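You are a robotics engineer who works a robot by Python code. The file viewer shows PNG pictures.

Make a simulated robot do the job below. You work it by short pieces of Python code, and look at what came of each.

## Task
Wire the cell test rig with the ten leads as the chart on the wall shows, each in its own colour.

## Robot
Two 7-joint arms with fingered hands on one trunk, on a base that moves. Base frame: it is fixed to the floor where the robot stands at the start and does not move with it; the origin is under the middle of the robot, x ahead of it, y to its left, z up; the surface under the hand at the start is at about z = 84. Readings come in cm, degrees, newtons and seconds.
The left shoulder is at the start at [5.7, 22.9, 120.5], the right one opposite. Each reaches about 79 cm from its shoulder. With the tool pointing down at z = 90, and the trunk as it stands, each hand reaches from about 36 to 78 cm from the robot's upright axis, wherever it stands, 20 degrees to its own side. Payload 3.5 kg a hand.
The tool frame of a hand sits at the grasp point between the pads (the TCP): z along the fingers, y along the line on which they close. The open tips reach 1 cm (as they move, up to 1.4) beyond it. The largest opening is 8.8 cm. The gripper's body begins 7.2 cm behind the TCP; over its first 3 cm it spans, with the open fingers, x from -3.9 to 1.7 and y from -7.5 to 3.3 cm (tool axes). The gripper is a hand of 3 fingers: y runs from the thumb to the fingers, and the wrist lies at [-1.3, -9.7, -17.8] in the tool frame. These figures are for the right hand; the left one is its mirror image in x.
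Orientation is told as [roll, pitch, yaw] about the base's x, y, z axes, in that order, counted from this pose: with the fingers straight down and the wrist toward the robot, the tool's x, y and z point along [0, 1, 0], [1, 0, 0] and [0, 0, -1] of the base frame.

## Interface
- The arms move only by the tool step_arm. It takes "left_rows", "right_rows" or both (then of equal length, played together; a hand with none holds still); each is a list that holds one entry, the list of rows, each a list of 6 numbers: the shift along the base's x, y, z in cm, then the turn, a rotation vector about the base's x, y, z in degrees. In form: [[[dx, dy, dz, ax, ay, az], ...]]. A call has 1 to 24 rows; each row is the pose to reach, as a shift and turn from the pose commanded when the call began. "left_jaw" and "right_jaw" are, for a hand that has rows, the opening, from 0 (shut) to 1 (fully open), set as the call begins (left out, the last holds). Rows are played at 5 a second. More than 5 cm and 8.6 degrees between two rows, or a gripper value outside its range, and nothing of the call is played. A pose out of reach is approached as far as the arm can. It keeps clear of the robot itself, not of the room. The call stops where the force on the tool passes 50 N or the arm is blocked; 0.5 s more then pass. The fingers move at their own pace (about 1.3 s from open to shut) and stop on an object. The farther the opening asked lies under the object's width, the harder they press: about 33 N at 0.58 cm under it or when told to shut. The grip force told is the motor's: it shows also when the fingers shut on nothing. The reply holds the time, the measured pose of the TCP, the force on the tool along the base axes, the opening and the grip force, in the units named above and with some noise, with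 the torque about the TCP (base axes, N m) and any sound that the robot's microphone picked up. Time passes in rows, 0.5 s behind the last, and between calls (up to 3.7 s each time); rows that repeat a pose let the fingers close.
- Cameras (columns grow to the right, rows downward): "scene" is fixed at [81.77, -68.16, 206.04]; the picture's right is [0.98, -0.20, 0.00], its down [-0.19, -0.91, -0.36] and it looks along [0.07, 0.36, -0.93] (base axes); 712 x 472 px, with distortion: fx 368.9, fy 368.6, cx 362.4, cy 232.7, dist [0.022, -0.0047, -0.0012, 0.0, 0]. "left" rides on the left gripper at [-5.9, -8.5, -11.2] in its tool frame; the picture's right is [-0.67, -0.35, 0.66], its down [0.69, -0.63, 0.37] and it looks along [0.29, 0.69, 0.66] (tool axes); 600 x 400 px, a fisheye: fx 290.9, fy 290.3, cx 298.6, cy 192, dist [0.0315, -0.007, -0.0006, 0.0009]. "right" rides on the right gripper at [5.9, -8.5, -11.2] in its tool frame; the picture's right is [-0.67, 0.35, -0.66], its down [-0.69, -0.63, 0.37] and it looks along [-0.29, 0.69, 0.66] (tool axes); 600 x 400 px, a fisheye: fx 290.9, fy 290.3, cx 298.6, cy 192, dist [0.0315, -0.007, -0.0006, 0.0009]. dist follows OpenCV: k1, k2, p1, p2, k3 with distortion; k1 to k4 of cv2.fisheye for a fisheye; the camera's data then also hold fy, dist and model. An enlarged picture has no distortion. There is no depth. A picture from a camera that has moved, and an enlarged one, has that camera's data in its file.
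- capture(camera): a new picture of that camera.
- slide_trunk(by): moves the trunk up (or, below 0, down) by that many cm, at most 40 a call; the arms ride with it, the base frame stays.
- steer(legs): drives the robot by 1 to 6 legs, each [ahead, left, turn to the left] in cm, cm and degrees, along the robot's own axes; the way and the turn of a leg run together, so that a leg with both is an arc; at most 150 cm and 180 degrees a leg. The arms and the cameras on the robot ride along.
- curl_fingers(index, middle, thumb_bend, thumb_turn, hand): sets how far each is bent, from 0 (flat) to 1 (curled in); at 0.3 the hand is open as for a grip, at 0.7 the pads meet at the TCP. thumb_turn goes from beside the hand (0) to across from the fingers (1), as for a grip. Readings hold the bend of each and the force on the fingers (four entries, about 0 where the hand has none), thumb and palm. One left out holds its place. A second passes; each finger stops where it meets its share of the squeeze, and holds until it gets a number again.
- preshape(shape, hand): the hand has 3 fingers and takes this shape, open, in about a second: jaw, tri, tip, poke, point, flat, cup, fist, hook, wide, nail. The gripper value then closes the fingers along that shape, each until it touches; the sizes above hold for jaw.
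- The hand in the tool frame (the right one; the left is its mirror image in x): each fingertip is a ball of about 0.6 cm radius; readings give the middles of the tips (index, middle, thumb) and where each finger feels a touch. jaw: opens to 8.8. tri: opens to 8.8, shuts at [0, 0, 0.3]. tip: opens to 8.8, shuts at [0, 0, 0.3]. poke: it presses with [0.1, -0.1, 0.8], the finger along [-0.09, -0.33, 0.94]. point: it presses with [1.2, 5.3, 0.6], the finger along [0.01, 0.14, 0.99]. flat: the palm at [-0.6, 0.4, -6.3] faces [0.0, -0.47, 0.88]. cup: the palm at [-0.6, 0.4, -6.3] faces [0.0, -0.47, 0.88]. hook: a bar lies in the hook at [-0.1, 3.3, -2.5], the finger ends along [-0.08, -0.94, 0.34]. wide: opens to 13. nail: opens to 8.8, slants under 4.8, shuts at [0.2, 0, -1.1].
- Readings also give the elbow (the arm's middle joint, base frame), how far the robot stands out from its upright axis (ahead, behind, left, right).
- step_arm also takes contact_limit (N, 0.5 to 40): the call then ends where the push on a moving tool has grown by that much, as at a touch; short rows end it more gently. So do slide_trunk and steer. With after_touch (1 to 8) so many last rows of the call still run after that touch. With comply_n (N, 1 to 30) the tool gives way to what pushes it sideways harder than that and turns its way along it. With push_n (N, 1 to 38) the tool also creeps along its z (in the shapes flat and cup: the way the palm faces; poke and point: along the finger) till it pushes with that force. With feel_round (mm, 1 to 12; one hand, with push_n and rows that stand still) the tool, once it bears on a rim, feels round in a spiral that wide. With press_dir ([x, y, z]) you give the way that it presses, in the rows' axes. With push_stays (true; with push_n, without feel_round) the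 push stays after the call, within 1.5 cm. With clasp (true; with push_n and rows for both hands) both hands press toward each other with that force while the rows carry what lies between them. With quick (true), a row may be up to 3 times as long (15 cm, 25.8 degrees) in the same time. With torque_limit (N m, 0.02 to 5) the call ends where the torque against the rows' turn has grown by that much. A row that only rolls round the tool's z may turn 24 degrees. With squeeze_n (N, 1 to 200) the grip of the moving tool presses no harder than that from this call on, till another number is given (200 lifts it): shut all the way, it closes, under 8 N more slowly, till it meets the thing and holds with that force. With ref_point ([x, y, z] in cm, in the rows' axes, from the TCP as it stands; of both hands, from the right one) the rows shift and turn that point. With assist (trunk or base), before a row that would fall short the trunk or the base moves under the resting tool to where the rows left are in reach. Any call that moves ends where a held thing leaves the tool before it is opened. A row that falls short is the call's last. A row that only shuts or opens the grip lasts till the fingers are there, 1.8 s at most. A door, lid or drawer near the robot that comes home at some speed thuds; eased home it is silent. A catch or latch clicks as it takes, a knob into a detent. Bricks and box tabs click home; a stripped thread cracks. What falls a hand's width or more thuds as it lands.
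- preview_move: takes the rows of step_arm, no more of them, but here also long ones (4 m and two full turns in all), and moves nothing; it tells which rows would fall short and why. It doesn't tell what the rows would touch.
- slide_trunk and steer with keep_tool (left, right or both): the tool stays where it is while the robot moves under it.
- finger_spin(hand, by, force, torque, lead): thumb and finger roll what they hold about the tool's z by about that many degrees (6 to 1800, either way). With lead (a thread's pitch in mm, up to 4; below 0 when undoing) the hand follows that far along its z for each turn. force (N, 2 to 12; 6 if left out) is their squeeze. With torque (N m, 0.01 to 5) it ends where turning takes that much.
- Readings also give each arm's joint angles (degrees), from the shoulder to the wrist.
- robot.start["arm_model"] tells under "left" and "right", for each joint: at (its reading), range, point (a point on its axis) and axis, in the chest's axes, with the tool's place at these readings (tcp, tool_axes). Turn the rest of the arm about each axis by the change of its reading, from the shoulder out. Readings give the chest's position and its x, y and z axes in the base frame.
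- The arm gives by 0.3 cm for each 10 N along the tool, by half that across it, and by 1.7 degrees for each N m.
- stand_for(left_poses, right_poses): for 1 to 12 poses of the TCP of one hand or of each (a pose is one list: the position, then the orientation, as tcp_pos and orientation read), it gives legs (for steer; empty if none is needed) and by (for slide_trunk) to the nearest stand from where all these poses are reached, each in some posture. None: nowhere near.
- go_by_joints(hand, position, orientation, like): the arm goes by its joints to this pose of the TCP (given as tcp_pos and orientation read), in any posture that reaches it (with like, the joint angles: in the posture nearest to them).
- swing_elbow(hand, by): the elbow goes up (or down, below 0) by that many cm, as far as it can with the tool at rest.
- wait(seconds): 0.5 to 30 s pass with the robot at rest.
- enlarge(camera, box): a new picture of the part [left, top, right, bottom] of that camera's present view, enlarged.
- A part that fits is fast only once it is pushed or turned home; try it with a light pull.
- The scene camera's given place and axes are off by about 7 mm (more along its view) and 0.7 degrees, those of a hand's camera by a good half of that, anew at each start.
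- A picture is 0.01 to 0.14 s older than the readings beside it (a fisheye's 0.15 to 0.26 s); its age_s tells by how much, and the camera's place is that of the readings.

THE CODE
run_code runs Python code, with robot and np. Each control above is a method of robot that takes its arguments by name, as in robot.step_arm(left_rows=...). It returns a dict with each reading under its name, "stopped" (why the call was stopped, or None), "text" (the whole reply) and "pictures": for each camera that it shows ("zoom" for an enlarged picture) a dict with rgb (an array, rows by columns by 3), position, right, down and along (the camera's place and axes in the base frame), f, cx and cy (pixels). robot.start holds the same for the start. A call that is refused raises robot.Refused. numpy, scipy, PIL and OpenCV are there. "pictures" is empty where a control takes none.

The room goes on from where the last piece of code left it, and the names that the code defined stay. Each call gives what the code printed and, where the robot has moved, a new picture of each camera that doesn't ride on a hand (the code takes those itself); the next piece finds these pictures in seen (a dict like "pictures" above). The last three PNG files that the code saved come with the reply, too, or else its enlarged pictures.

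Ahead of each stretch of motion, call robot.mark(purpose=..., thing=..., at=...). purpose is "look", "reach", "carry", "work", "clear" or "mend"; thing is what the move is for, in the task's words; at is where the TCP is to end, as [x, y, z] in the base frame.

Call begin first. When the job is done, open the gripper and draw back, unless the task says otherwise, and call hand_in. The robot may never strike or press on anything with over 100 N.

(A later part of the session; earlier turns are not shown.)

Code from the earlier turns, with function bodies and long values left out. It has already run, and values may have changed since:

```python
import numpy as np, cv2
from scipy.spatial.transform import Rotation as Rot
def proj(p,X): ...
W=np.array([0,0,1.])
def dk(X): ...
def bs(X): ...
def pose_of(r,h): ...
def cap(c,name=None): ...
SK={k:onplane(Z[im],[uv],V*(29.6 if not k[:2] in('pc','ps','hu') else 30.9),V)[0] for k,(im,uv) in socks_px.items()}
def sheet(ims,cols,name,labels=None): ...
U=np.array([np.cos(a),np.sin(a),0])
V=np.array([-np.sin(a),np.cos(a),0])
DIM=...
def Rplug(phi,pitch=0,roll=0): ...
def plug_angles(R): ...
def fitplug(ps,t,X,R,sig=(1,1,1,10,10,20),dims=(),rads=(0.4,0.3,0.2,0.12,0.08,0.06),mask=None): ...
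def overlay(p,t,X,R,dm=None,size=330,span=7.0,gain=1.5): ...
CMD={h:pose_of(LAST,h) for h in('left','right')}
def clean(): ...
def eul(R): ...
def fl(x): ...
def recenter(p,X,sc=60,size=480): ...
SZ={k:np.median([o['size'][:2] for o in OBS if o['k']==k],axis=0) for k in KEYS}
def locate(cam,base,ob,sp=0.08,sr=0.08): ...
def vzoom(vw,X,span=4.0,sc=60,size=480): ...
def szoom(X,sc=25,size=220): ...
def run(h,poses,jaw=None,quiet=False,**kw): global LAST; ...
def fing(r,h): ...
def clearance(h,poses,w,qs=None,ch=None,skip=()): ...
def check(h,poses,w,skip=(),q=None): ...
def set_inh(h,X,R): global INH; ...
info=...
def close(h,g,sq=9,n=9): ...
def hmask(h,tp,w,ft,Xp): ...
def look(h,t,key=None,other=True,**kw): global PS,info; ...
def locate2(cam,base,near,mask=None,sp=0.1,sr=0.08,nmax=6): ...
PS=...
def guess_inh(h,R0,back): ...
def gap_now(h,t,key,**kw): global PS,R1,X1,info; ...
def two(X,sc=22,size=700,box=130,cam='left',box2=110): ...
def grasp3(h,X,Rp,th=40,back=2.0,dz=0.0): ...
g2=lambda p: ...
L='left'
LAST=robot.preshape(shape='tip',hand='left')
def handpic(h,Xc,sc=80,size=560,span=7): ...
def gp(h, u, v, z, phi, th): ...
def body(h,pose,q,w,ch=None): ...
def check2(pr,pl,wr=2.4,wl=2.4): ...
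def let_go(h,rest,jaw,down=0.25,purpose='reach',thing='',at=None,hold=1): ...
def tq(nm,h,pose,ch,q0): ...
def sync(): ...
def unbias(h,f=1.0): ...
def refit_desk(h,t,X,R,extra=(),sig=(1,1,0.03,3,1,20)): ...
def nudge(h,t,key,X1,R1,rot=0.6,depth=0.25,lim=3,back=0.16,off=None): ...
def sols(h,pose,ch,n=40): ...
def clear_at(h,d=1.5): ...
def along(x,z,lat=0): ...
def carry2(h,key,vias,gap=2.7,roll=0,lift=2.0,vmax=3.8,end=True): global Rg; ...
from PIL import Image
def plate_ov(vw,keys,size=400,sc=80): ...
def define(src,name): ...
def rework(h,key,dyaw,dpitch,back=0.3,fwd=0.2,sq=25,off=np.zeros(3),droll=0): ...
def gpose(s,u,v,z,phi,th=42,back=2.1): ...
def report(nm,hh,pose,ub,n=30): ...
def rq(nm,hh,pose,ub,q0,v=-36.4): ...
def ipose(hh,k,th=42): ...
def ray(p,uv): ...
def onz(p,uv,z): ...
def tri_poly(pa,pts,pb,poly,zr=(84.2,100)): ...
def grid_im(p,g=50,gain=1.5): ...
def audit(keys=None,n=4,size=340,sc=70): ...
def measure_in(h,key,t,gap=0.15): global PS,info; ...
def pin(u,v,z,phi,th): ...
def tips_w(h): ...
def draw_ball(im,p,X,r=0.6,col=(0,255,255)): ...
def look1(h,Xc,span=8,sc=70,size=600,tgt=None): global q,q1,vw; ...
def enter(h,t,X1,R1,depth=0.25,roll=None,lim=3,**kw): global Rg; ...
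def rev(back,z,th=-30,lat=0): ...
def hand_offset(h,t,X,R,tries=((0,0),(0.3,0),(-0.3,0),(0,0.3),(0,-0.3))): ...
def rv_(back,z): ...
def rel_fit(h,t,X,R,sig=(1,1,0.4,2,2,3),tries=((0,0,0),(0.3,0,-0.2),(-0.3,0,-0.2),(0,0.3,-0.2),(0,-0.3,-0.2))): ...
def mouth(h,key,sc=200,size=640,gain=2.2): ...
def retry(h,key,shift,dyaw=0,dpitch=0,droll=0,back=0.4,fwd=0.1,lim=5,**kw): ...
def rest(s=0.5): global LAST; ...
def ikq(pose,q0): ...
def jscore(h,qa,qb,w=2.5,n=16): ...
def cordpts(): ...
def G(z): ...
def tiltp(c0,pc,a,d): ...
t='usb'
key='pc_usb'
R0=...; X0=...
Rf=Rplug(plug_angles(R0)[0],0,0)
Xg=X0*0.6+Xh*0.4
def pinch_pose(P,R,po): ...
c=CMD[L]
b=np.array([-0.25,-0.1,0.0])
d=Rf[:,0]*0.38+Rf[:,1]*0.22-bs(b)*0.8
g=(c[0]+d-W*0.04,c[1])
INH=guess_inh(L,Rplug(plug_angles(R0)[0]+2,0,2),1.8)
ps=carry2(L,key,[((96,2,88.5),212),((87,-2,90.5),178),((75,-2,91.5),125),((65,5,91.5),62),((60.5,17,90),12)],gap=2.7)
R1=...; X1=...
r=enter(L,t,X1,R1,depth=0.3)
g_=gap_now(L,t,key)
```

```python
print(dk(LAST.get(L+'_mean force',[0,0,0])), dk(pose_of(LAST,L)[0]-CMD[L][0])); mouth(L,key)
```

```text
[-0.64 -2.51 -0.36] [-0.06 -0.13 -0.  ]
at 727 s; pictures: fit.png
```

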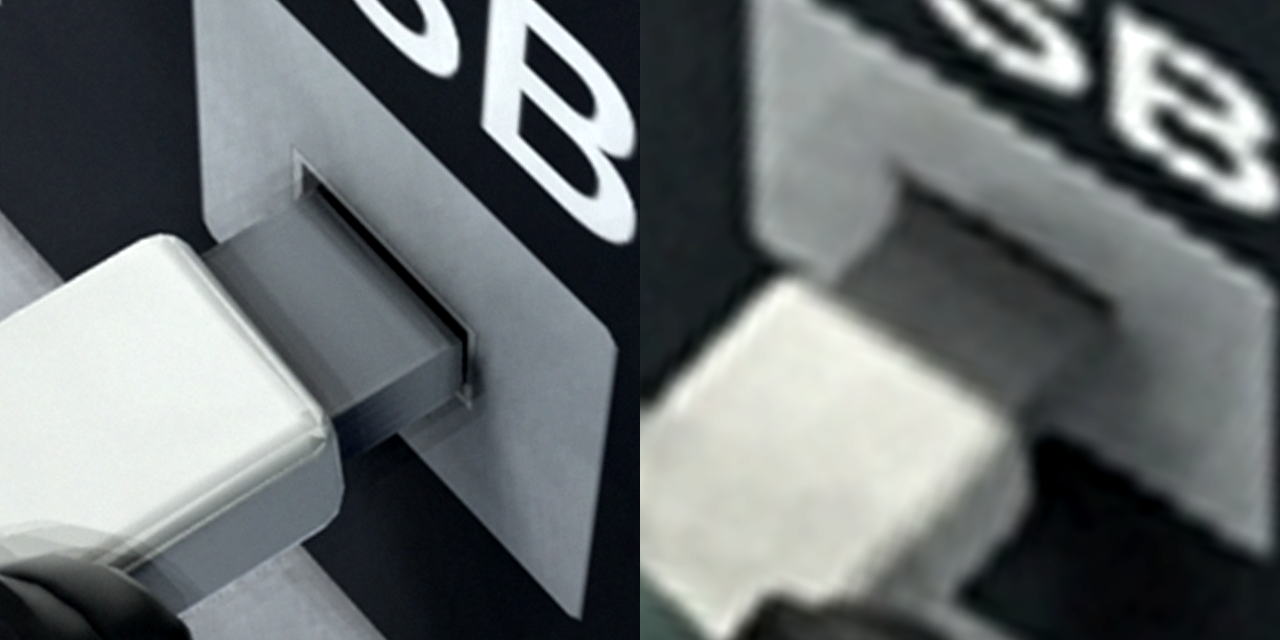

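```python
c0=CMD[L]
ps=[(c0[0]+V*a+W*b,c0[1]) for a,b in((-0.08,0.04),(-0.08,0.09),(0,0.1),(0.08,0.1),(0.16,0.09),(0.24,0.08),(0.32,0.07),(0.4,0.06),(0.4,0.06),(0.4,0.06))]
r=run(L,ps,contact_limit=4); fing(r,L); rest(); print(dk(LAST.get(L+'_mean force',[0,0,0])))
g_=gap_now(L,t,key); print(g_); clean()
```

```text
t 729.1 left tcp [59.96 28.71 88.64] ang [-2.6  1.7 -3.4] F [-0.8 -3.5  0.3] w 0.47 gf 7.9 q [103, 24, -131, 73, -136, 74, -9] {}
  !! stopped/off stopped in row 9 (left hand): the force on the tool changed by as much as was asked; the commanded pose now lies on the row's line, as far along as the tool got 0.38 0.4
   tips [[0.05, 1.25, 0.5], [0.73, -0.24, -4.91], [-0.01, -1.02, 0.38]] ff [10.4, 0.0, 0.0, 0.1, 9.9, 0.0] touch [[0.02, 0.82, 0.47], None, [0.09, -0.76, 0.26]] bend [0.63, 1.0, 0.68, 1.0]
[-1.02 -2.64 -0.3 ]
  cams {'left': (147, 0.9, np.float64(0.28))}
  cand 0.78 [-0.09 -0.72 -0.13] [ 3.9 -9.7  3.2] q 0.53 pinch [-1.75  0.12 -0.1 ] 
  cand 0.65 [-0.   -0.79  0.02] [ 3.9 -9.3  2.1] q 0.59 pinch [-1.65  0.2  -0.22] 
  tip offset [-0.07  0.16 -0.14]
0.7938190259006395
at 730 s; pictures: scene, fit.png
```

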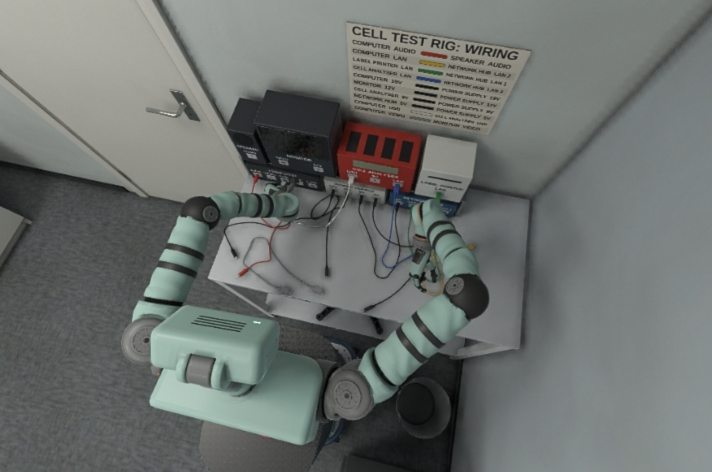

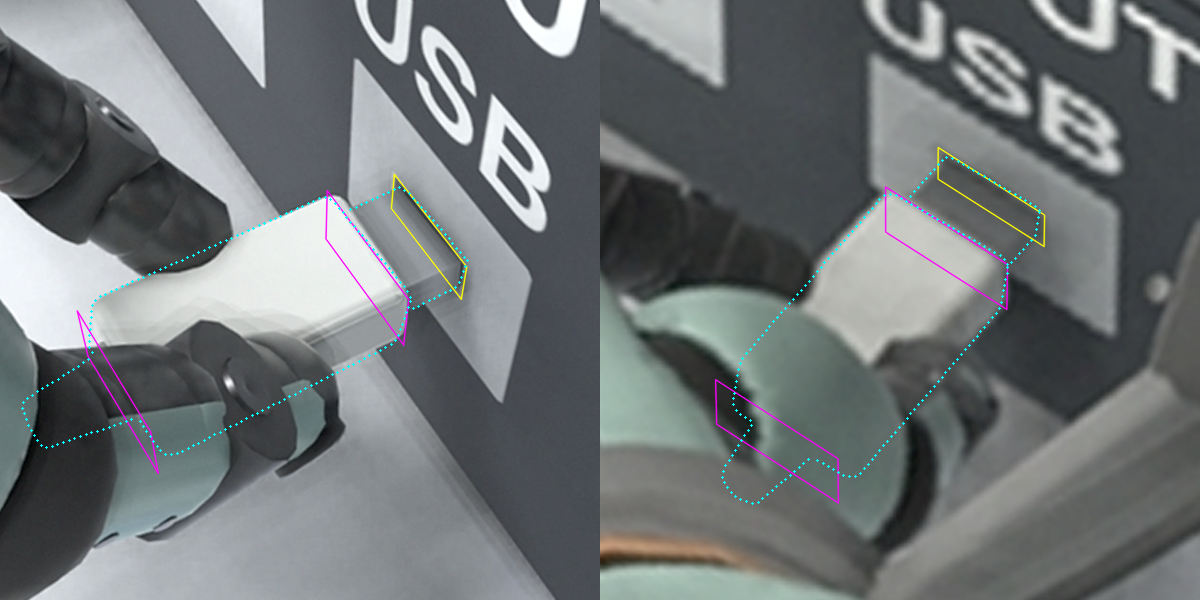

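```python
mouth(L,key)
for pit0 in (-4,-9):
    ft=np.array(LAST[L+'_fingertips']); mk=hmask(L,CMD[L],LAST[L+'_gripper_width'],ft,SK[key]-W*3)
    X_,R_,dm,qq=fitplug(PS,t,SK[key]-V*0.8,Rplug(2,pit0),sig=(.3,.15,.15,5,6,5),mask=mk,rads=(0.18,0.12,0.08,0.06,0.05)); print(dk(X_-SK[key]),plug_angles(R_).round(1),round(qq,2),dk(X_+R_[:,0]*DIM[t][3]-SK[key]))
print(dk(tips_w(L)-SK[key]), dk(info[L]['pos']-locate(L,info[L]['base'],[])['pos']))
```

```text
[-0.03 -0.76 -0.04] [ 3.6 -9.   1.8] 0.61 [-0.09  0.19 -0.19]
[-0.04 -0.76 -0.05] [  4.4 -10.2   3.5] 0.59 [-0.11  0.19 -0.22]
[[-1.22 -2.4  -0.04]
 [ 1.03 -2.54  0.22]] [-0.14  0.24 -0.06]
at 730 s; pictures: fit.png
```

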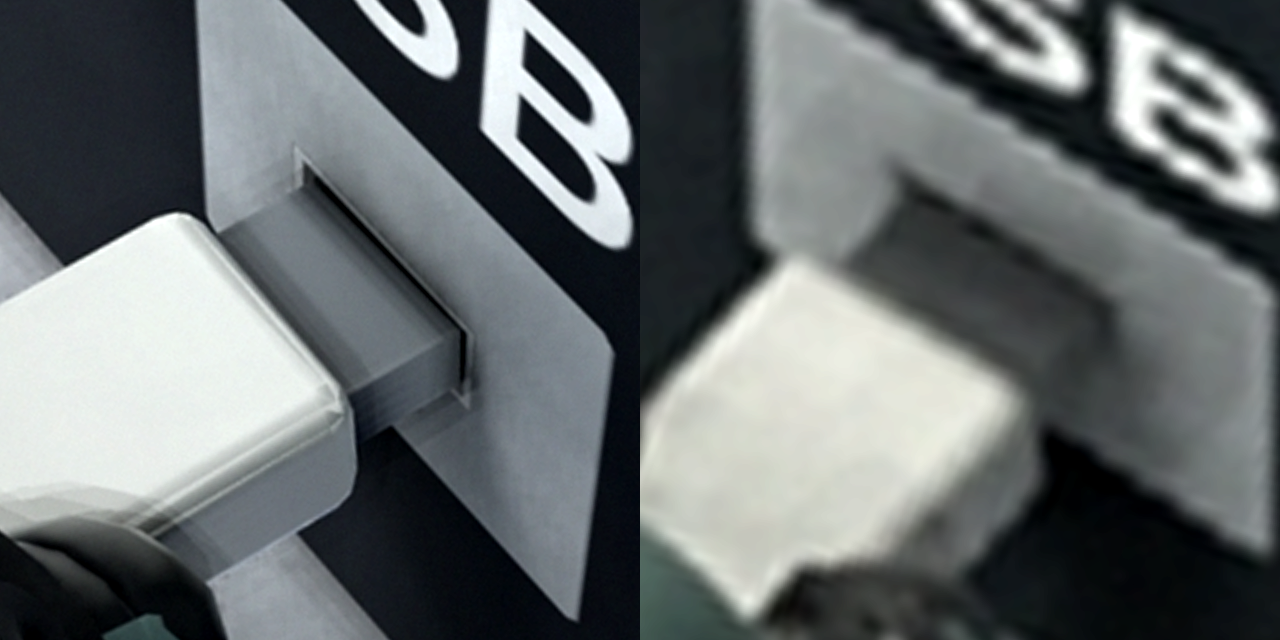

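```python
c=CMD[L]; tip=X_+R_[:,0]*DIM[t][3]-(info[L]['pos']-locate(L,info[L]['base'],[])['pos'])
rv=Rot.from_matrix(Rplug(-1,8.5,-1.5)@Rplug(0).T).as_rotvec(); ds=bs([0.05,0,0.12])
def P(f,dv):
    Rf=Rot.from_rotvec(f*rv).as_matrix(); return (tip+Rf@(c[0]-tip)+ds*f+V*dv,Rf@c[1])
ps=[P(0.05,-0.25),P(0.3,-0.45),P(0.7,-0.5),P(1,-0.5),P(1,-0.5)]
print(clearance(L,ps,1.2))
run(L,ps); rest(); fing(LAST,L)
set_inh(L,X_+(ps[-1][0]-c[0])+V*0.1,Rplug(1,0,1))
INH=guess_inh(L,Rplug(1,0,1),1.78)
g_=gap_now(L,t,key,ax=np.arange(-0.4,0.41,0.1)); print(g_); clean()
```

```text
{'dev': (2.06, 'itip', 0), 'desk': (3.64, 'mpip', 4), 'wall': (15.66, 'itip', 0), 'plugs': (6.12, 'ipip:pc_audio', 4), 'cords': (14.27, 'wrist', 0), 'arm': (34.96, 'wrist', 0)}
t 730.8 left tcp [59.84 28.31 88.3 ] ang [-3.5 10.2 -4.5] F [-0.4  0.1  0.1] w 0.43 gf 3.6 q [102, 24, -134, 78, -147, 76, 6] {}
   tips [[0.05, 1.25, 0.5], [0.67, -0.2, -4.65], [-0.13, -1.21, 0.28]] ff [5.3, 0.0, 0.1, 0.0, 5.3, 0.1] touch [[0.0, 0.92, 0.33], None, [0.01, -0.67, 0.3]] bend [0.62, 0.98, 0.68, 1.0]
  cams {'left': (153, 0.8, np.float64(0.17))}
  cand 0.72 [-0.02 -0.95  0.02] [0.8 7.1 0.6] q 0.61 pinch [-2.02  0.01  0.15] 
  cand 0.6 [-0.06 -0.91 -0.06] [1.  6.7 0.6] q 0.57 pinch [-2.06 -0.02  0.21] 
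  tip offset [-0.03  0.01  0.14]
0.9532538694961197
at 731 s; pictures: scene, fit.png
```

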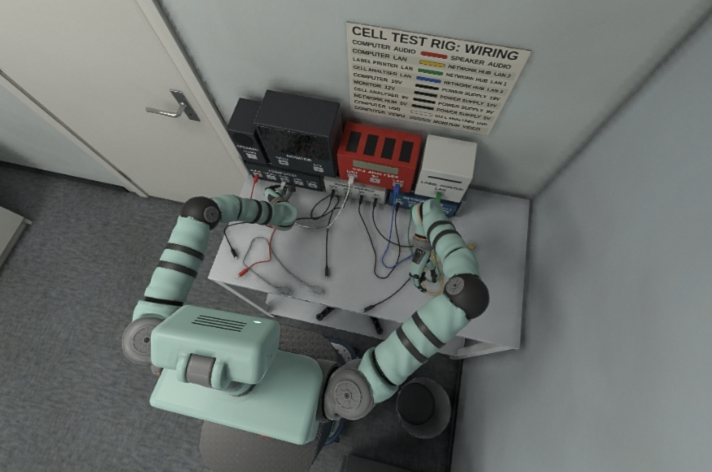

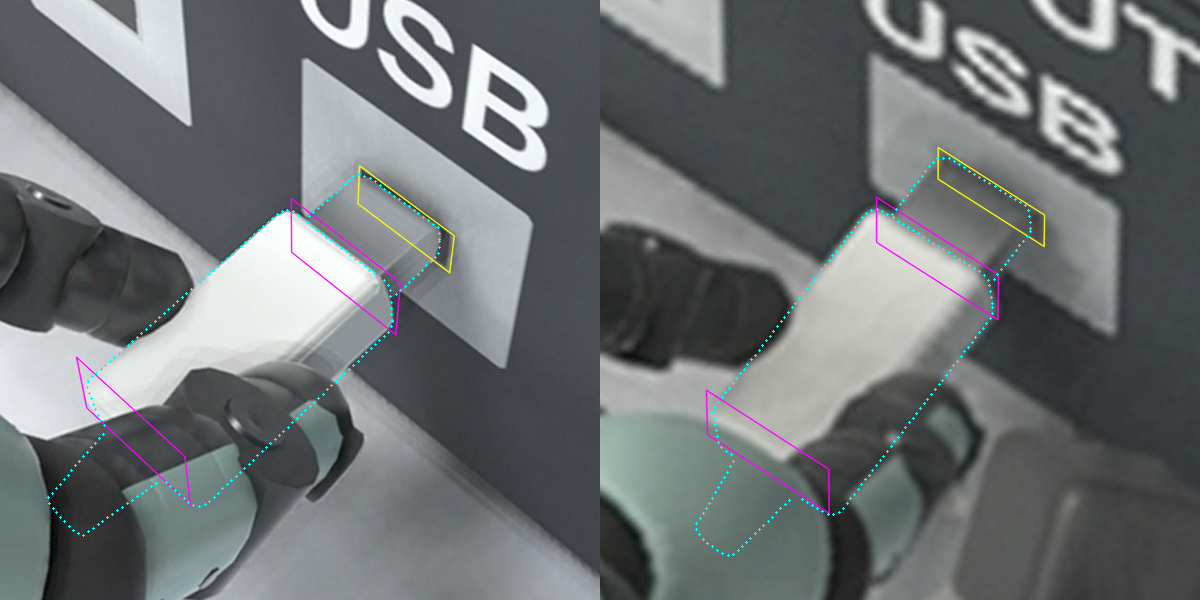

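```python
c=CMD[L]; offc=info[L]['pos']-locate(L,info[L]['base'],[])['pos']; tip=X1+R1[:,0]*DIM[t][3]-offc
rv=Rot.from_matrix(Rplug(-0.5,-5,0)@Rplug(0).T).as_rotvec(); ds=bs([0.07,0,-0.05])
def P(f,dv):
    Rf=Rot.from_rotvec(f*rv).as_matrix(); return (tip+Rf@(c[0]-tip)+ds*f+V*dv,Rf@c[1])
ps=[P(0.4,0),P(0.8,0),P(1,0),P(1,0.05)]+[P(1,x) for x in np.arange(0.13,0.62,0.08)]; ps+=[ps[-1]]*3
r=run(L,ps,contact_limit=4); fing(r,L); rest(); print(dk(LAST.get(L+'_mean force',[0,0,0])))
g_=gap_now(L,t,key); print(g_); clean()
```

```text
t 733.9 left tcp [59.96 28.63 88.56] ang [-4.2  5.3 -4.8] F [-0.9 -1.6  0.5] w 0.51 gf 6.6 q [103, 26, -132, 77, -141, 73, -2] {}
  !! stopped/off stopped in row 10 (left hand): the force on the tool changed by as much as was asked; the commanded pose now lies on the row's line, as far along as the tool got 0.17 0.4
   tips [[0.05, 1.25, 0.5], [0.69, -0.22, -4.79], [0.16, -1.12, 0.35]] ff [8.5, 0.0, 0.0, 0.1, 8.4, 0.1] touch [[0.04, 0.89, 0.38], None, [0.08, -0.67, 0.3]] bend [0.63, 1.0, 0.68, 1.0]
[-0.25 -2.02 -0.12]
  cams {'left': (164, 0.9, np.float64(0.26))}
  cand 0.67 [ 0.13 -0.84 -0.03] [-3.6  0.9  1.1] q 0.57 pinch [-1.77  0.04  0.02] 
  cand 0.67 [ 0.07 -0.79 -0.13] [-3.5  0.4  2.4] q 0.58 pinch [-1.81 -0.    0.11] 
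  tip offset [ 0.13  0.17 -0.12]
0.7949251845971463
at 734 s; pictures: scene, fit.png
```

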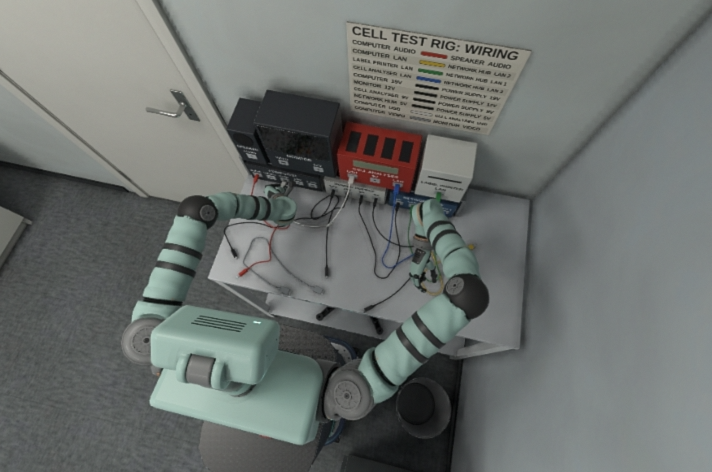

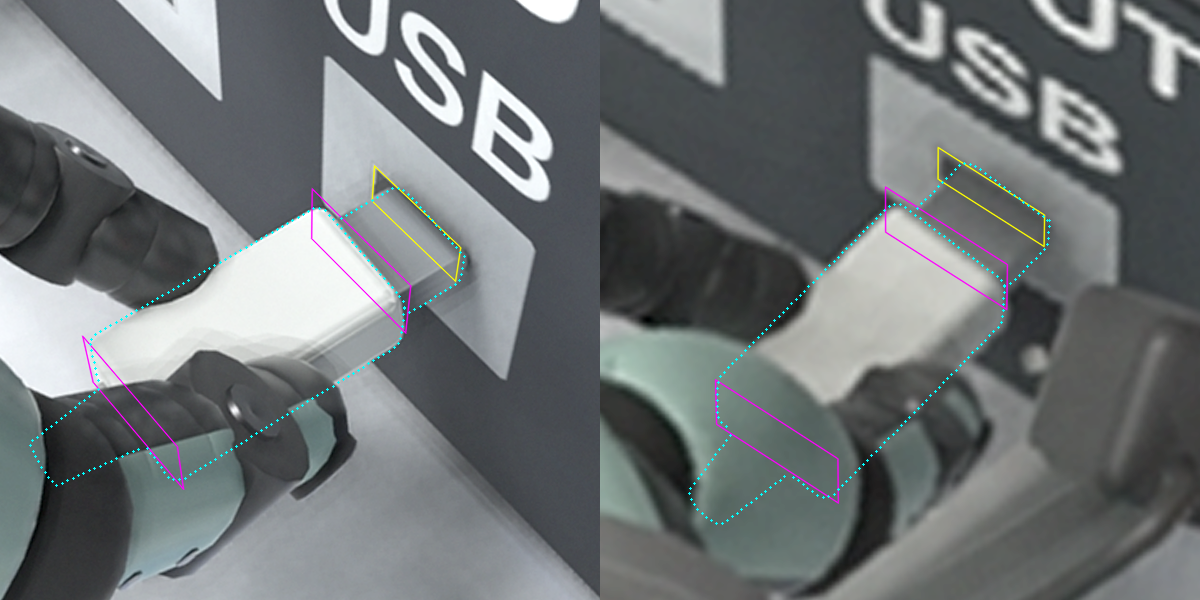

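```python
def faceview(h,key,dv=0.0,half=1.3,sc=240):
    c=SK[key]-V*0.3; vw=locate2(h,cap(h),c,hmask(h,CMD[h],LAST[h+'_gripper_width'],np.array(LAST[h+'_fingertips']),c+V*3)); ims=[]
    print('  view dir',dk((SK[key]-vw['pos'])/np.linalg.norm(SK[key]-vw['pos'])),'mouth',SZ[key])
    for p in(vzoom(vw,c,span=3.5,sc=200,size=900),szoom(c,sc=120,size=600)):
        xs=np.arange(-half,half,1/sc); uu,zz=np.meshgrid(xs,-xs); X=SK[key]+V*dv+uu.reshape(-1,1)*U+zz.reshape(-1,1)*W
        uv=proj(p,X).astype(np.float32); a=cv2.remap(p['rgb'],uv[:,0].reshape(uu.shape),uv[:,1].reshape(uu.shape),cv2.INTER_CUBIC).astype(float)
        lo,hi=np.percentile(a,[0.5,85]); im=np.clip((a-lo)/(hi-lo)*235,0,255).astype(np.uint8).copy()
        for x in np.arange(-1,1.01,0.2):
            for z in np.arange(-1,1.01,0.2): cv2.circle(im,(int(round((x+half)*sc)),int(round((z+half)*sc))),2 if abs(x)<.01 or abs(z)<.01 else 1,(255,0,255),-1)
        ims.append(im)
    sheet(ims,2,'fit'); clean()
faceview(L,key)
```

```text
view dir [-0.41  0.43 -0.8 ] mouth [1.4  0.63]
at 734 s; pictures: fit.png
```

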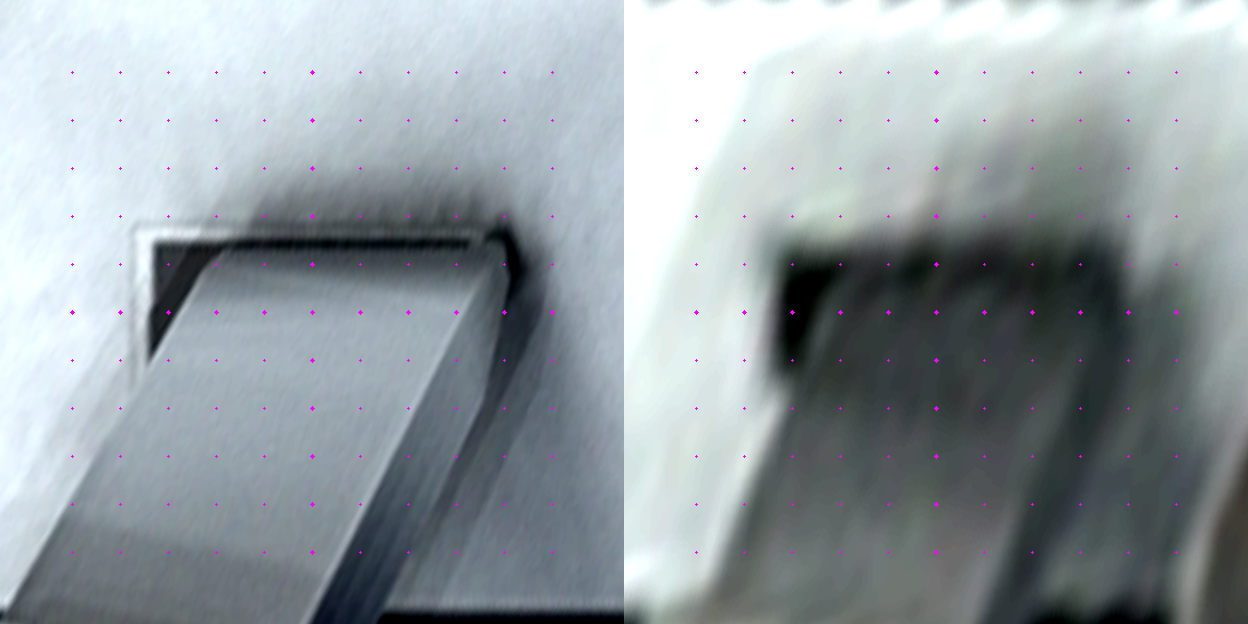

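```python
c0=CMD[L]
ps=[(c0[0]+V*a+U*b+W*c_,c0[1]) for a,b,c_ in((-0.12,-0.02,0),(-0.2,-0.07,-0.02),(-0.2,-0.11,-0.04),(-0.16,-0.11,-0.04),(-0.12,-0.11,-0.04),(-0.12,-0.11,-0.04))]
r=run(L,ps,jaw=0,squeeze_n=3.5); fing(r,L); print(dk(r.get(L+'_mean force',[0,0,0]))); faceview(L,key)
```

```text
t 735.8 left tcp [59.91 28.59 88.43] ang [-4.2  5.3 -4.8] F [-1.5 -0.7 -0.4] w 0.47 gf 3.2 q [103, 26, -132, 77, -141, 73, -2] {}
   tips [[0.02, 1.2, 0.48], [0.63, -0.21, -4.69], [0.04, -1.26, 0.29]] ff [5.2, 0.1, 0.0, 0.0, 5.1, 0.0] touch [[0.01, 0.94, 0.42], None, [0.0, -0.67, 0.3]] bend [0.62, 0.98, 0.67, 1.0]
[0. 0. 0.]
  view dir [-0.41  0.43 -0.81] mouth [1.4  0.63]
at 736 s; pictures: scene, fit.png
```

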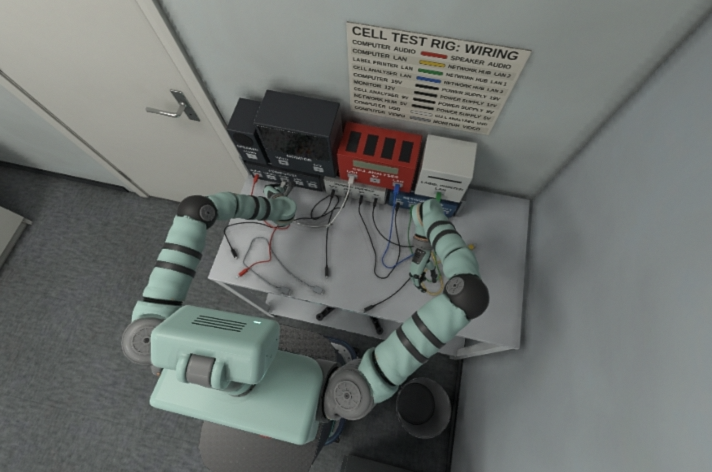

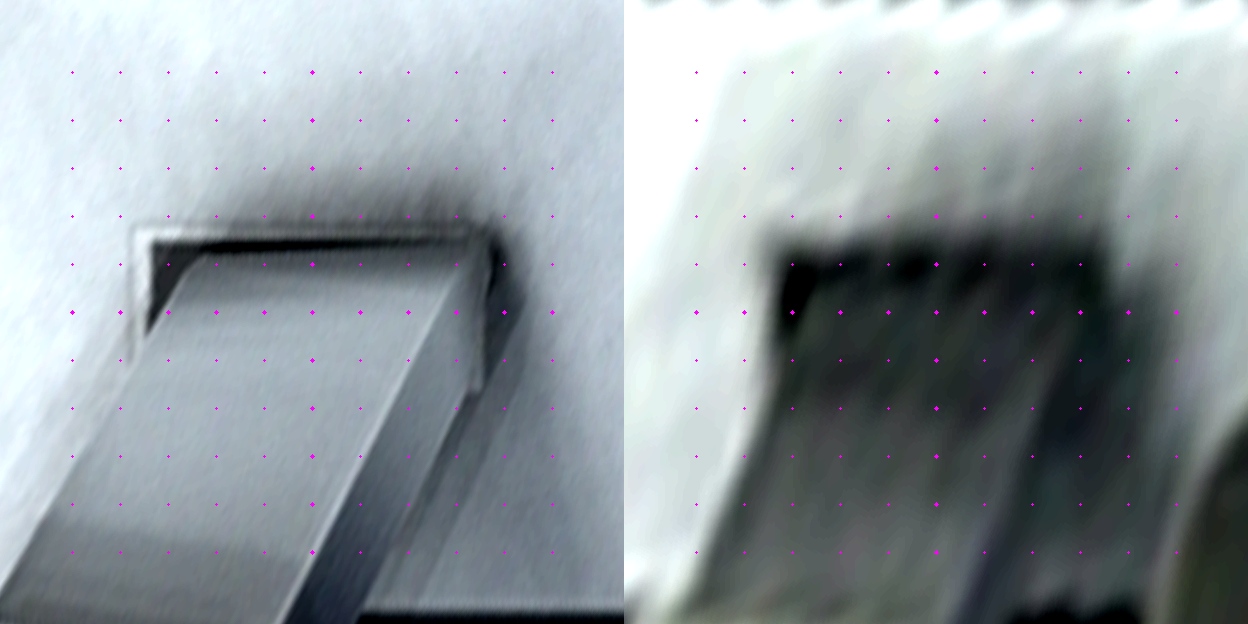

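```python
c0=CMD[L]
ps=[(c0[0]+V*a+U*b+W*c_,c0[1]) for a,b,c_ in((-0.02,-0.05,-0.02),(0,-0.1,-0.04),(0.06,-0.11,-0.04),(0.13,-0.11,-0.04),(0.2,-0.1,-0.04),(0.27,-0.09,-0.04),(0.34,-0.08,-0.04),(0.4,-0.08,-0.04),(0.4,-0.08,-0.04),(0.4,-0.08,-0.04))]
r=run(L,ps,contact_limit=3.5); fing(r,L); rest(); print(dk(LAST.get(L+'_mean force',[0,0,0]))); faceview(L,key)
```

```text
t 738.0 left tcp [59.86 28.8  88.46] ang [-4.2  5.3 -4.8] F [-0.9 -1.5 -1.1] w 0.61 gf 3.5 q [103, 26, -132, 76, -141, 72, -2] {}
  !! stopped/off stopped in row 9 (left hand): the force on the tool changed by as much as was asked; the commanded pose now lies on the row's line, as far along as the tool got 0.14 0.4
   tips [[0.04, 1.2, 0.32], [0.75, -0.32, -4.52], [0.04, -1.26, 0.29]] ff [6.2, 0.0, 0.1, 0.1, 6.2, 0.1] touch [[-0.06, 0.78, 0.4], None, [-0.04, -0.81, 0.32]] bend [0.63, 0.97, 0.67, 1.0]
[-0.1  -2.15 -0.12]
  view dir [-0.4   0.42 -0.81] mouth [1.4  0.63]
at 738 s; pictures: scene, fit.png
```

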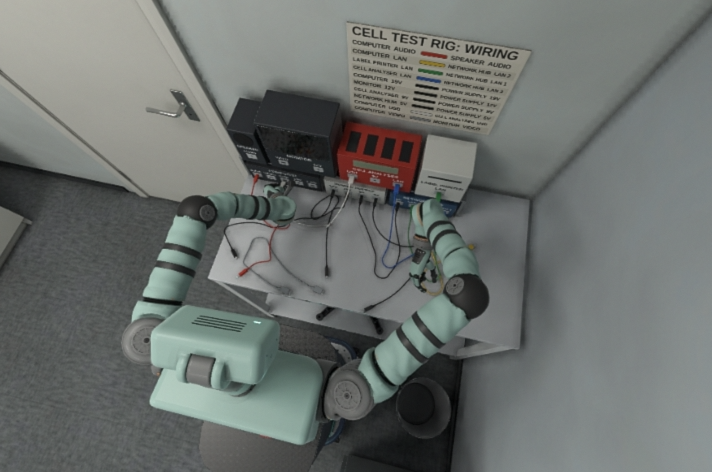

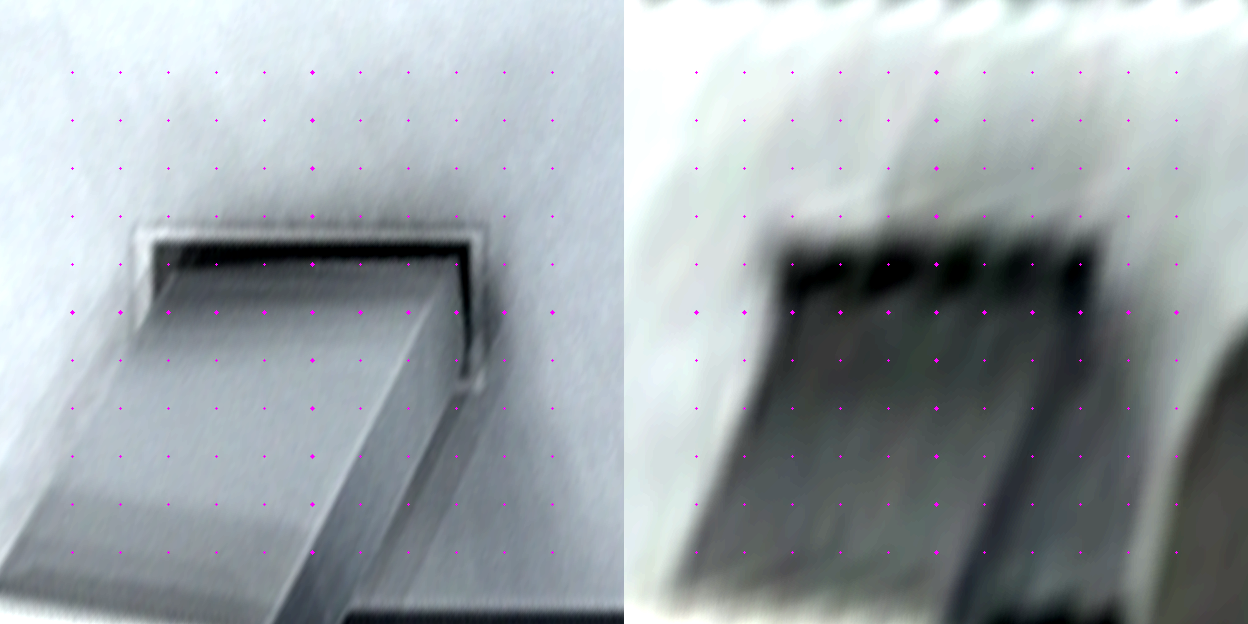

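```python
c0=CMD[L]; print(dk(tips_w(L)-SK[key]))
ps=[(c0[0]+V*a-W*min(0.05,a*0.3),c0[1]) for a in (0.03,0.06,0.1,0.16,0.24,0.32,0.4,0.48,0.56,0.64,0.64,0.64)]
r=run(L,ps,jaw=0,squeeze_n=12); fing(r,L); print(dk(r.get(L+'_mean force',[0,0,0])))
g_=gap_now(L,t,key,ax=np.arange(-0.7,0.21,0.1)); print(g_); clean()
```

```text
[[-1.28 -2.36 -0.1 ]
 [ 1.16 -2.58  0.12]]
t 740.9 left tcp [59.74 29.03 88.6 ] ang [-4.2  5.2 -4.8] F [-1.2 -9.   1. ] w 0.33 gf 11.8 q [102, 26, -132, 75, -140, 72, -3] {}
   tips [[0.03, 1.08, 0.38], [0.71, -0.25, -4.91], [0.2, -1.12, 0.28]] ff [14.8, 0.1, 0.0, 0.0, 14.8, 0.1] touch [[0.04, 0.92, 0.38], None, [0.1, -0.78, 0.24]] bend [0.63, 1.0, 0.69, 1.0]
[-0.77 -8.55  0.93]
  cams {'left': (155, 0.9, np.float64(0.21))}
  cand 0.71 [-0.16 -0.65 -0.16] [  0.6 -16.2   3.6] q 0.53 pinch [-1.19 -0.11 -0.3 ] 
  cand 0.62 [-0.16 -0.66 -0.14] [  1.1 -16.2   3.4] q 0.52 pinch [-1.18 -0.1  -0.31] 
  tip offset [-0.17  0.28 -0.43]
0.6488165886547471
at 741 s; pictures: scene, fit.png
```

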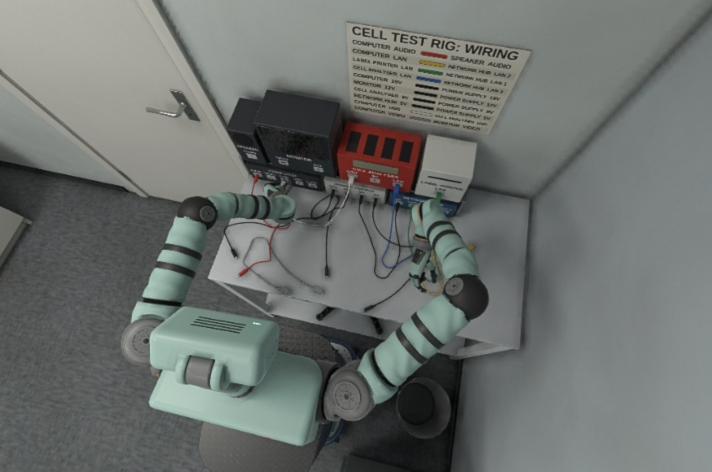

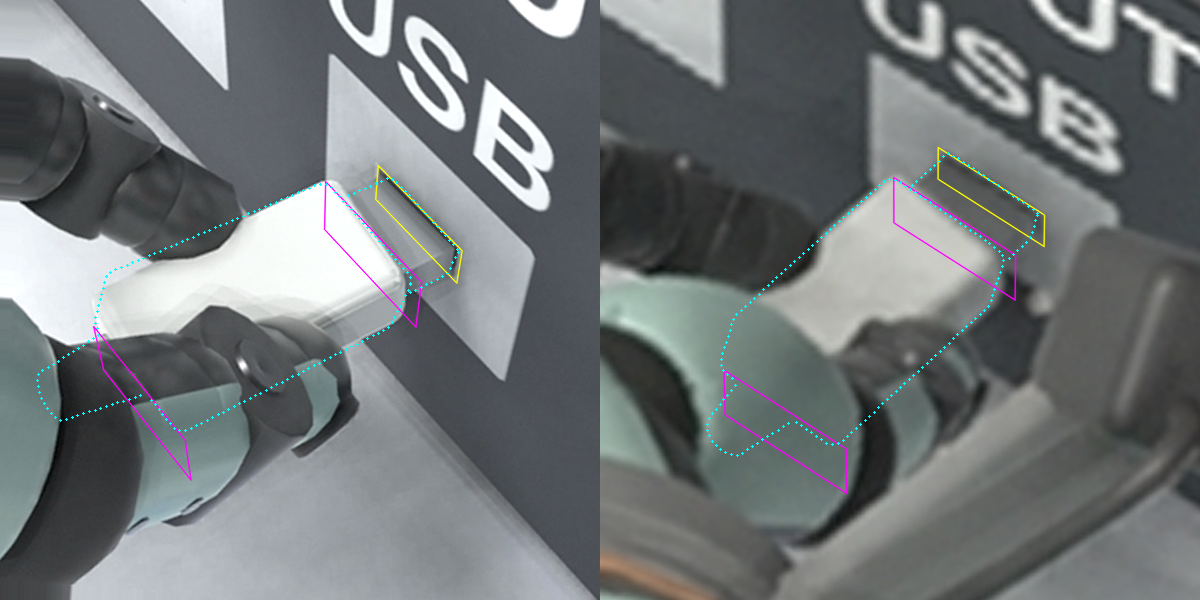

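```python
faceview(L,key); a=Image.open('fit.png').copy(); mouth(L,key); b=Image.open('fit.png').copy(); a.save('a.png'); b.save('b.png'); clean()
```

```text
view dir [-0.4   0.4  -0.82] mouth [1.4  0.63]
at 741 s; pictures: fit.png, a.png, b.png
```

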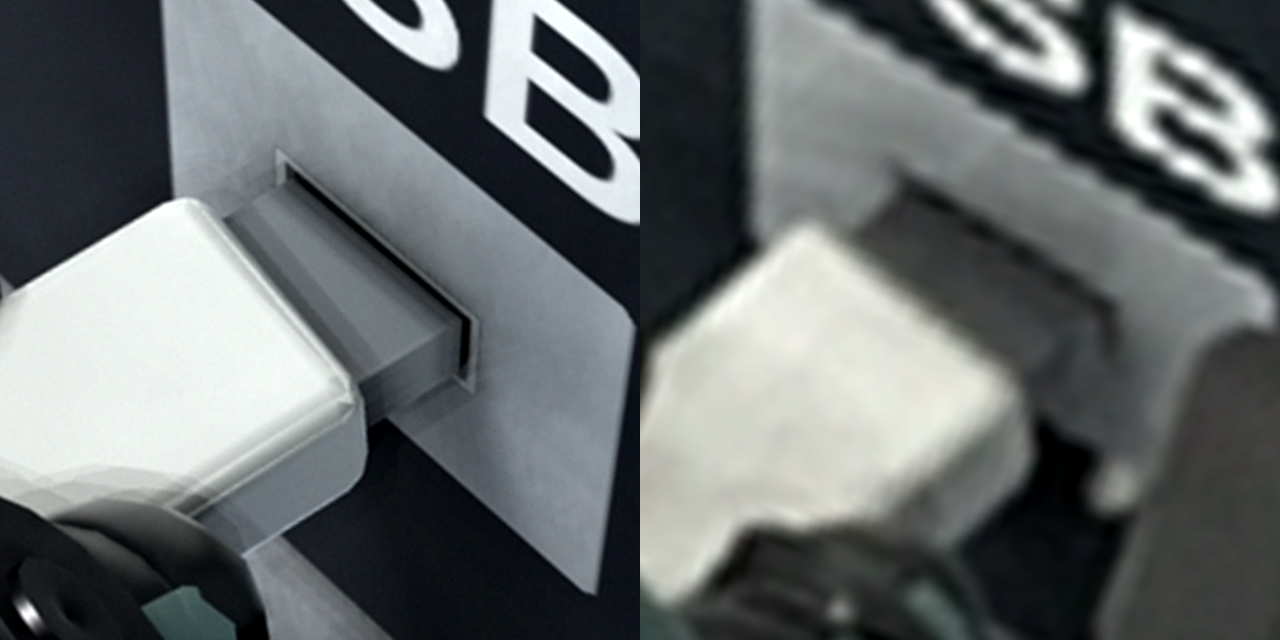

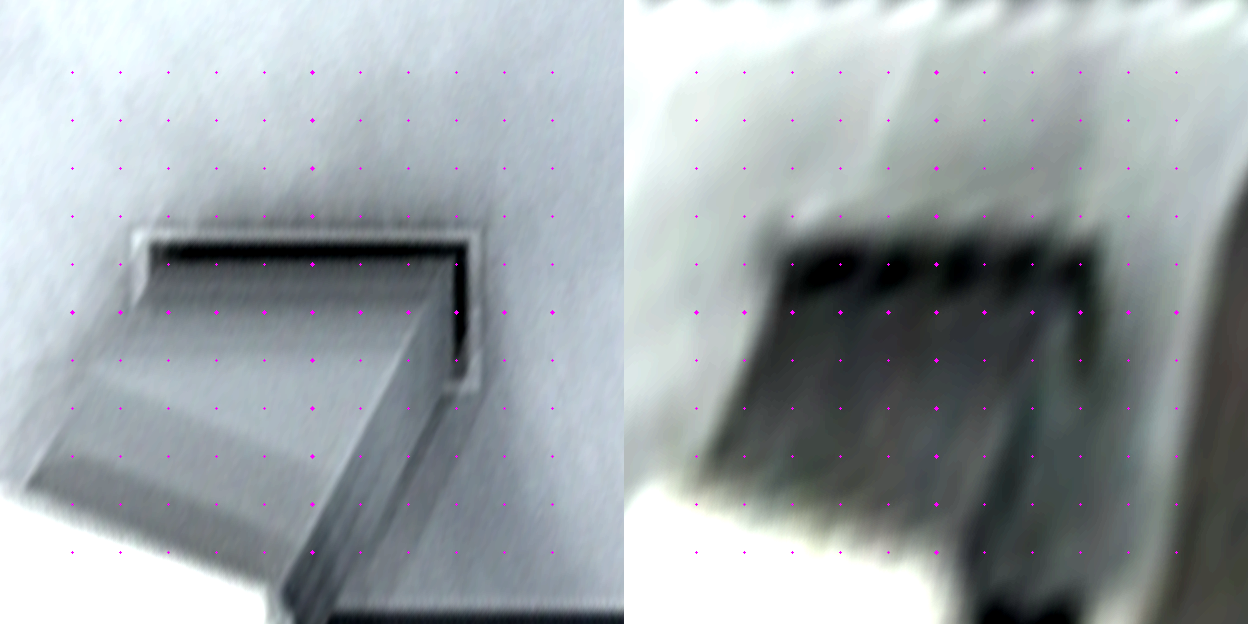

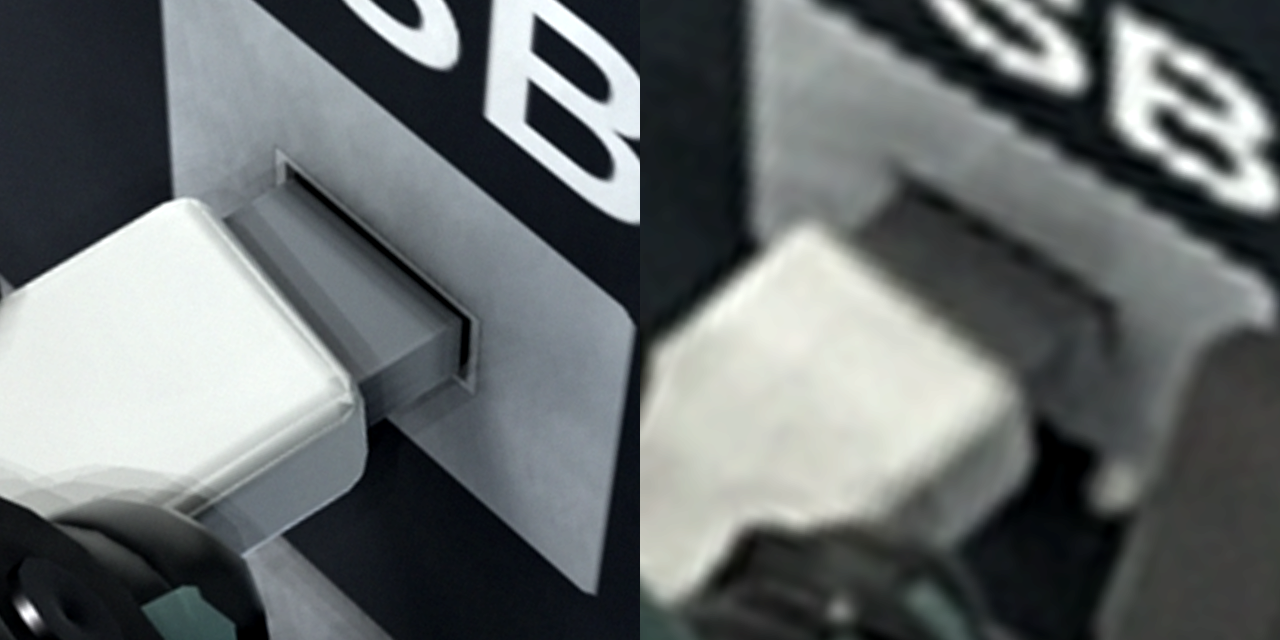

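```python
c0=CMD[L]
ps=[(c0[0]-V*a+W*b,c0[1]) for a,b in ((0.15,0),(0.35,0),(0.55,0.02),(0.7,0.05),(0.8,0.08),(0.8,0.08),(0.8,0.08))]
r=run(L,ps,jaw=0,squeeze_n=5); fing(r,L); print(dk(r.get(L+'_mean force',[0,0,0]))); rest()
INH=guess_inh(L,Rplug(0,-3,1),1.6)
g_=gap_now(L,t,key,ax=np.arange(-0.5,0.51,0.1),pit=(-10,-5,0,5)); a=Image.open('fit.png').copy(); faceview(L,key); a.save('a.png'); clean()
```

```text
t 742.4 left tcp [59.82 28.74 88.41] ang [-4.4  5.4 -4.8] F [-0.4  3.   0.4] w 0.45 gf 4.8 q [103, 26, -132, 77, -141, 73, -2] {}
   tips [[0.0, 1.23, 0.36], [0.71, -0.28, -4.77], [-0.07, -1.23, 0.42]] ff [6.7, 0.0, 0.0, 0.0, 6.3, 0.0] touch [[-0.01, 0.89, 0.4], None, [0.01, -0.81, 0.41]] bend [0.62, 0.99, 0.68, 1.0]
[0.23 2.27 0.58]
  cams {'left': (148, 0.9, np.float64(0.24))}
  cand 0.8 [-0.17 -0.58 -0.29] [  2.9 -15.    5. ] q 0.55 pinch [-1.96 -0.02 -0.2 ] 
  cand 0.68 [-0.1  -0.65 -0.16] [  1.8 -14.7   3.6] q 0.58 pinch [-1.86  0.01 -0.3 ] 
  tip offset [-0.13  0.28 -0.4 ]
  view dir [-0.4   0.42 -0.81] mouth [1.4  0.63]
at 743 s; pictures: scene, fit.png, a.png
```

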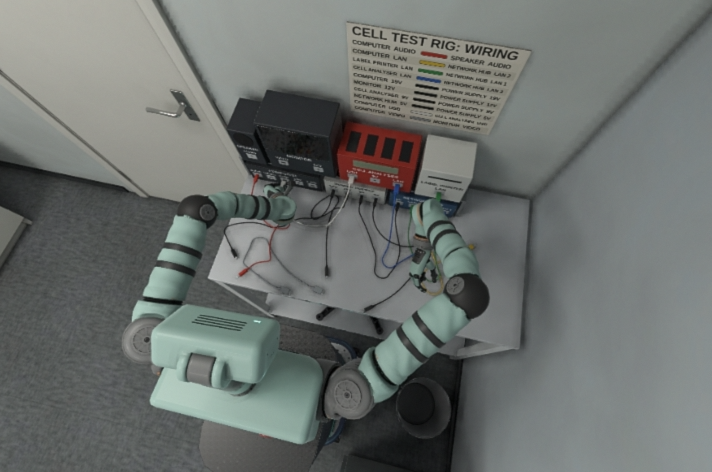

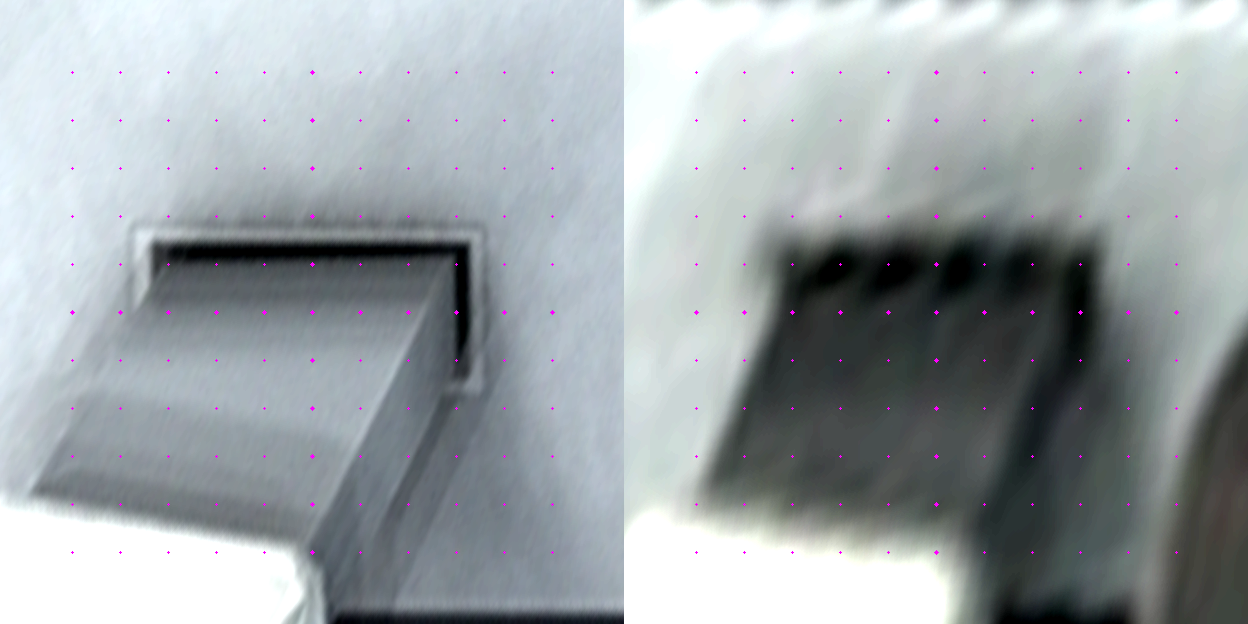

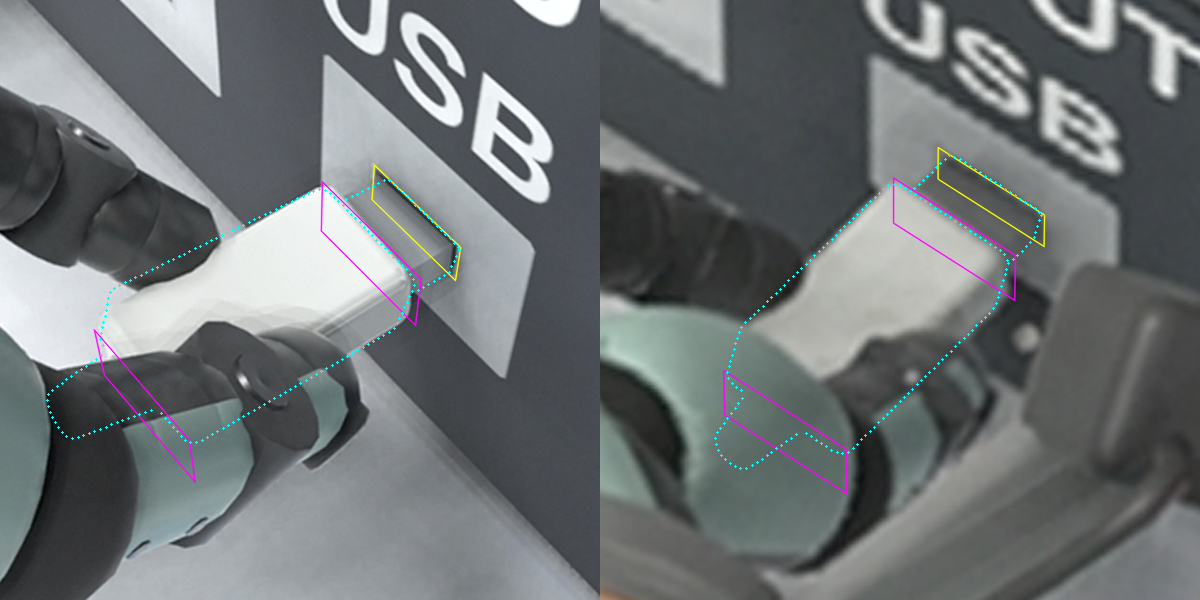

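```python
ft=np.array(LAST[L+'_fingertips']); mk=hmask(L,CMD[L],LAST[L+'_gripper_width'],ft,SK[key]-W*3); res=[]
for pit0 in (-12,-8,-4,0,4):
    R_=Rplug(1,pit0); X_=SK[key]+bs([-0.03,0,-0.05])-R_[:,0]*0.58
    X_,R_,dm,qq=fitplug(PS,t,X_,R_,sig=(.2,.05,.05,4,2,4),mask=mk,rads=(0.12,0.08,0.06,0.05)); print(pit0,dk(X_-SK[key]),plug_angles(R_).round(1),round(qq,2)); res.append((X_,R_))
q_=recenter(PS[0],SK[key]-V*2.0,130,700)
sheet([np.array(q_['rgb'])]+[overlay(q_,t,*res[i],size=700) for i in(2,)],2,'fit'); clean()
```

```text
-12 [-0.01 -0.78  0.09] [  2.  -14.3   2.4] 0.54
-8 [-0.03 -0.75  0.04] [  0.9 -11.3   0.1] 0.47
-4 [-0.05 -0.63 -0.01] [-1.3 -3.4  1.4] 0.51
0 [-0.06 -0.58 -0.04] [-3.   0.2  1.1] 0.57
4 [-0.07 -0.55 -0.06] [-4.4  3.   0.8] 0.57
at 743 s; pictures: fit.png
```

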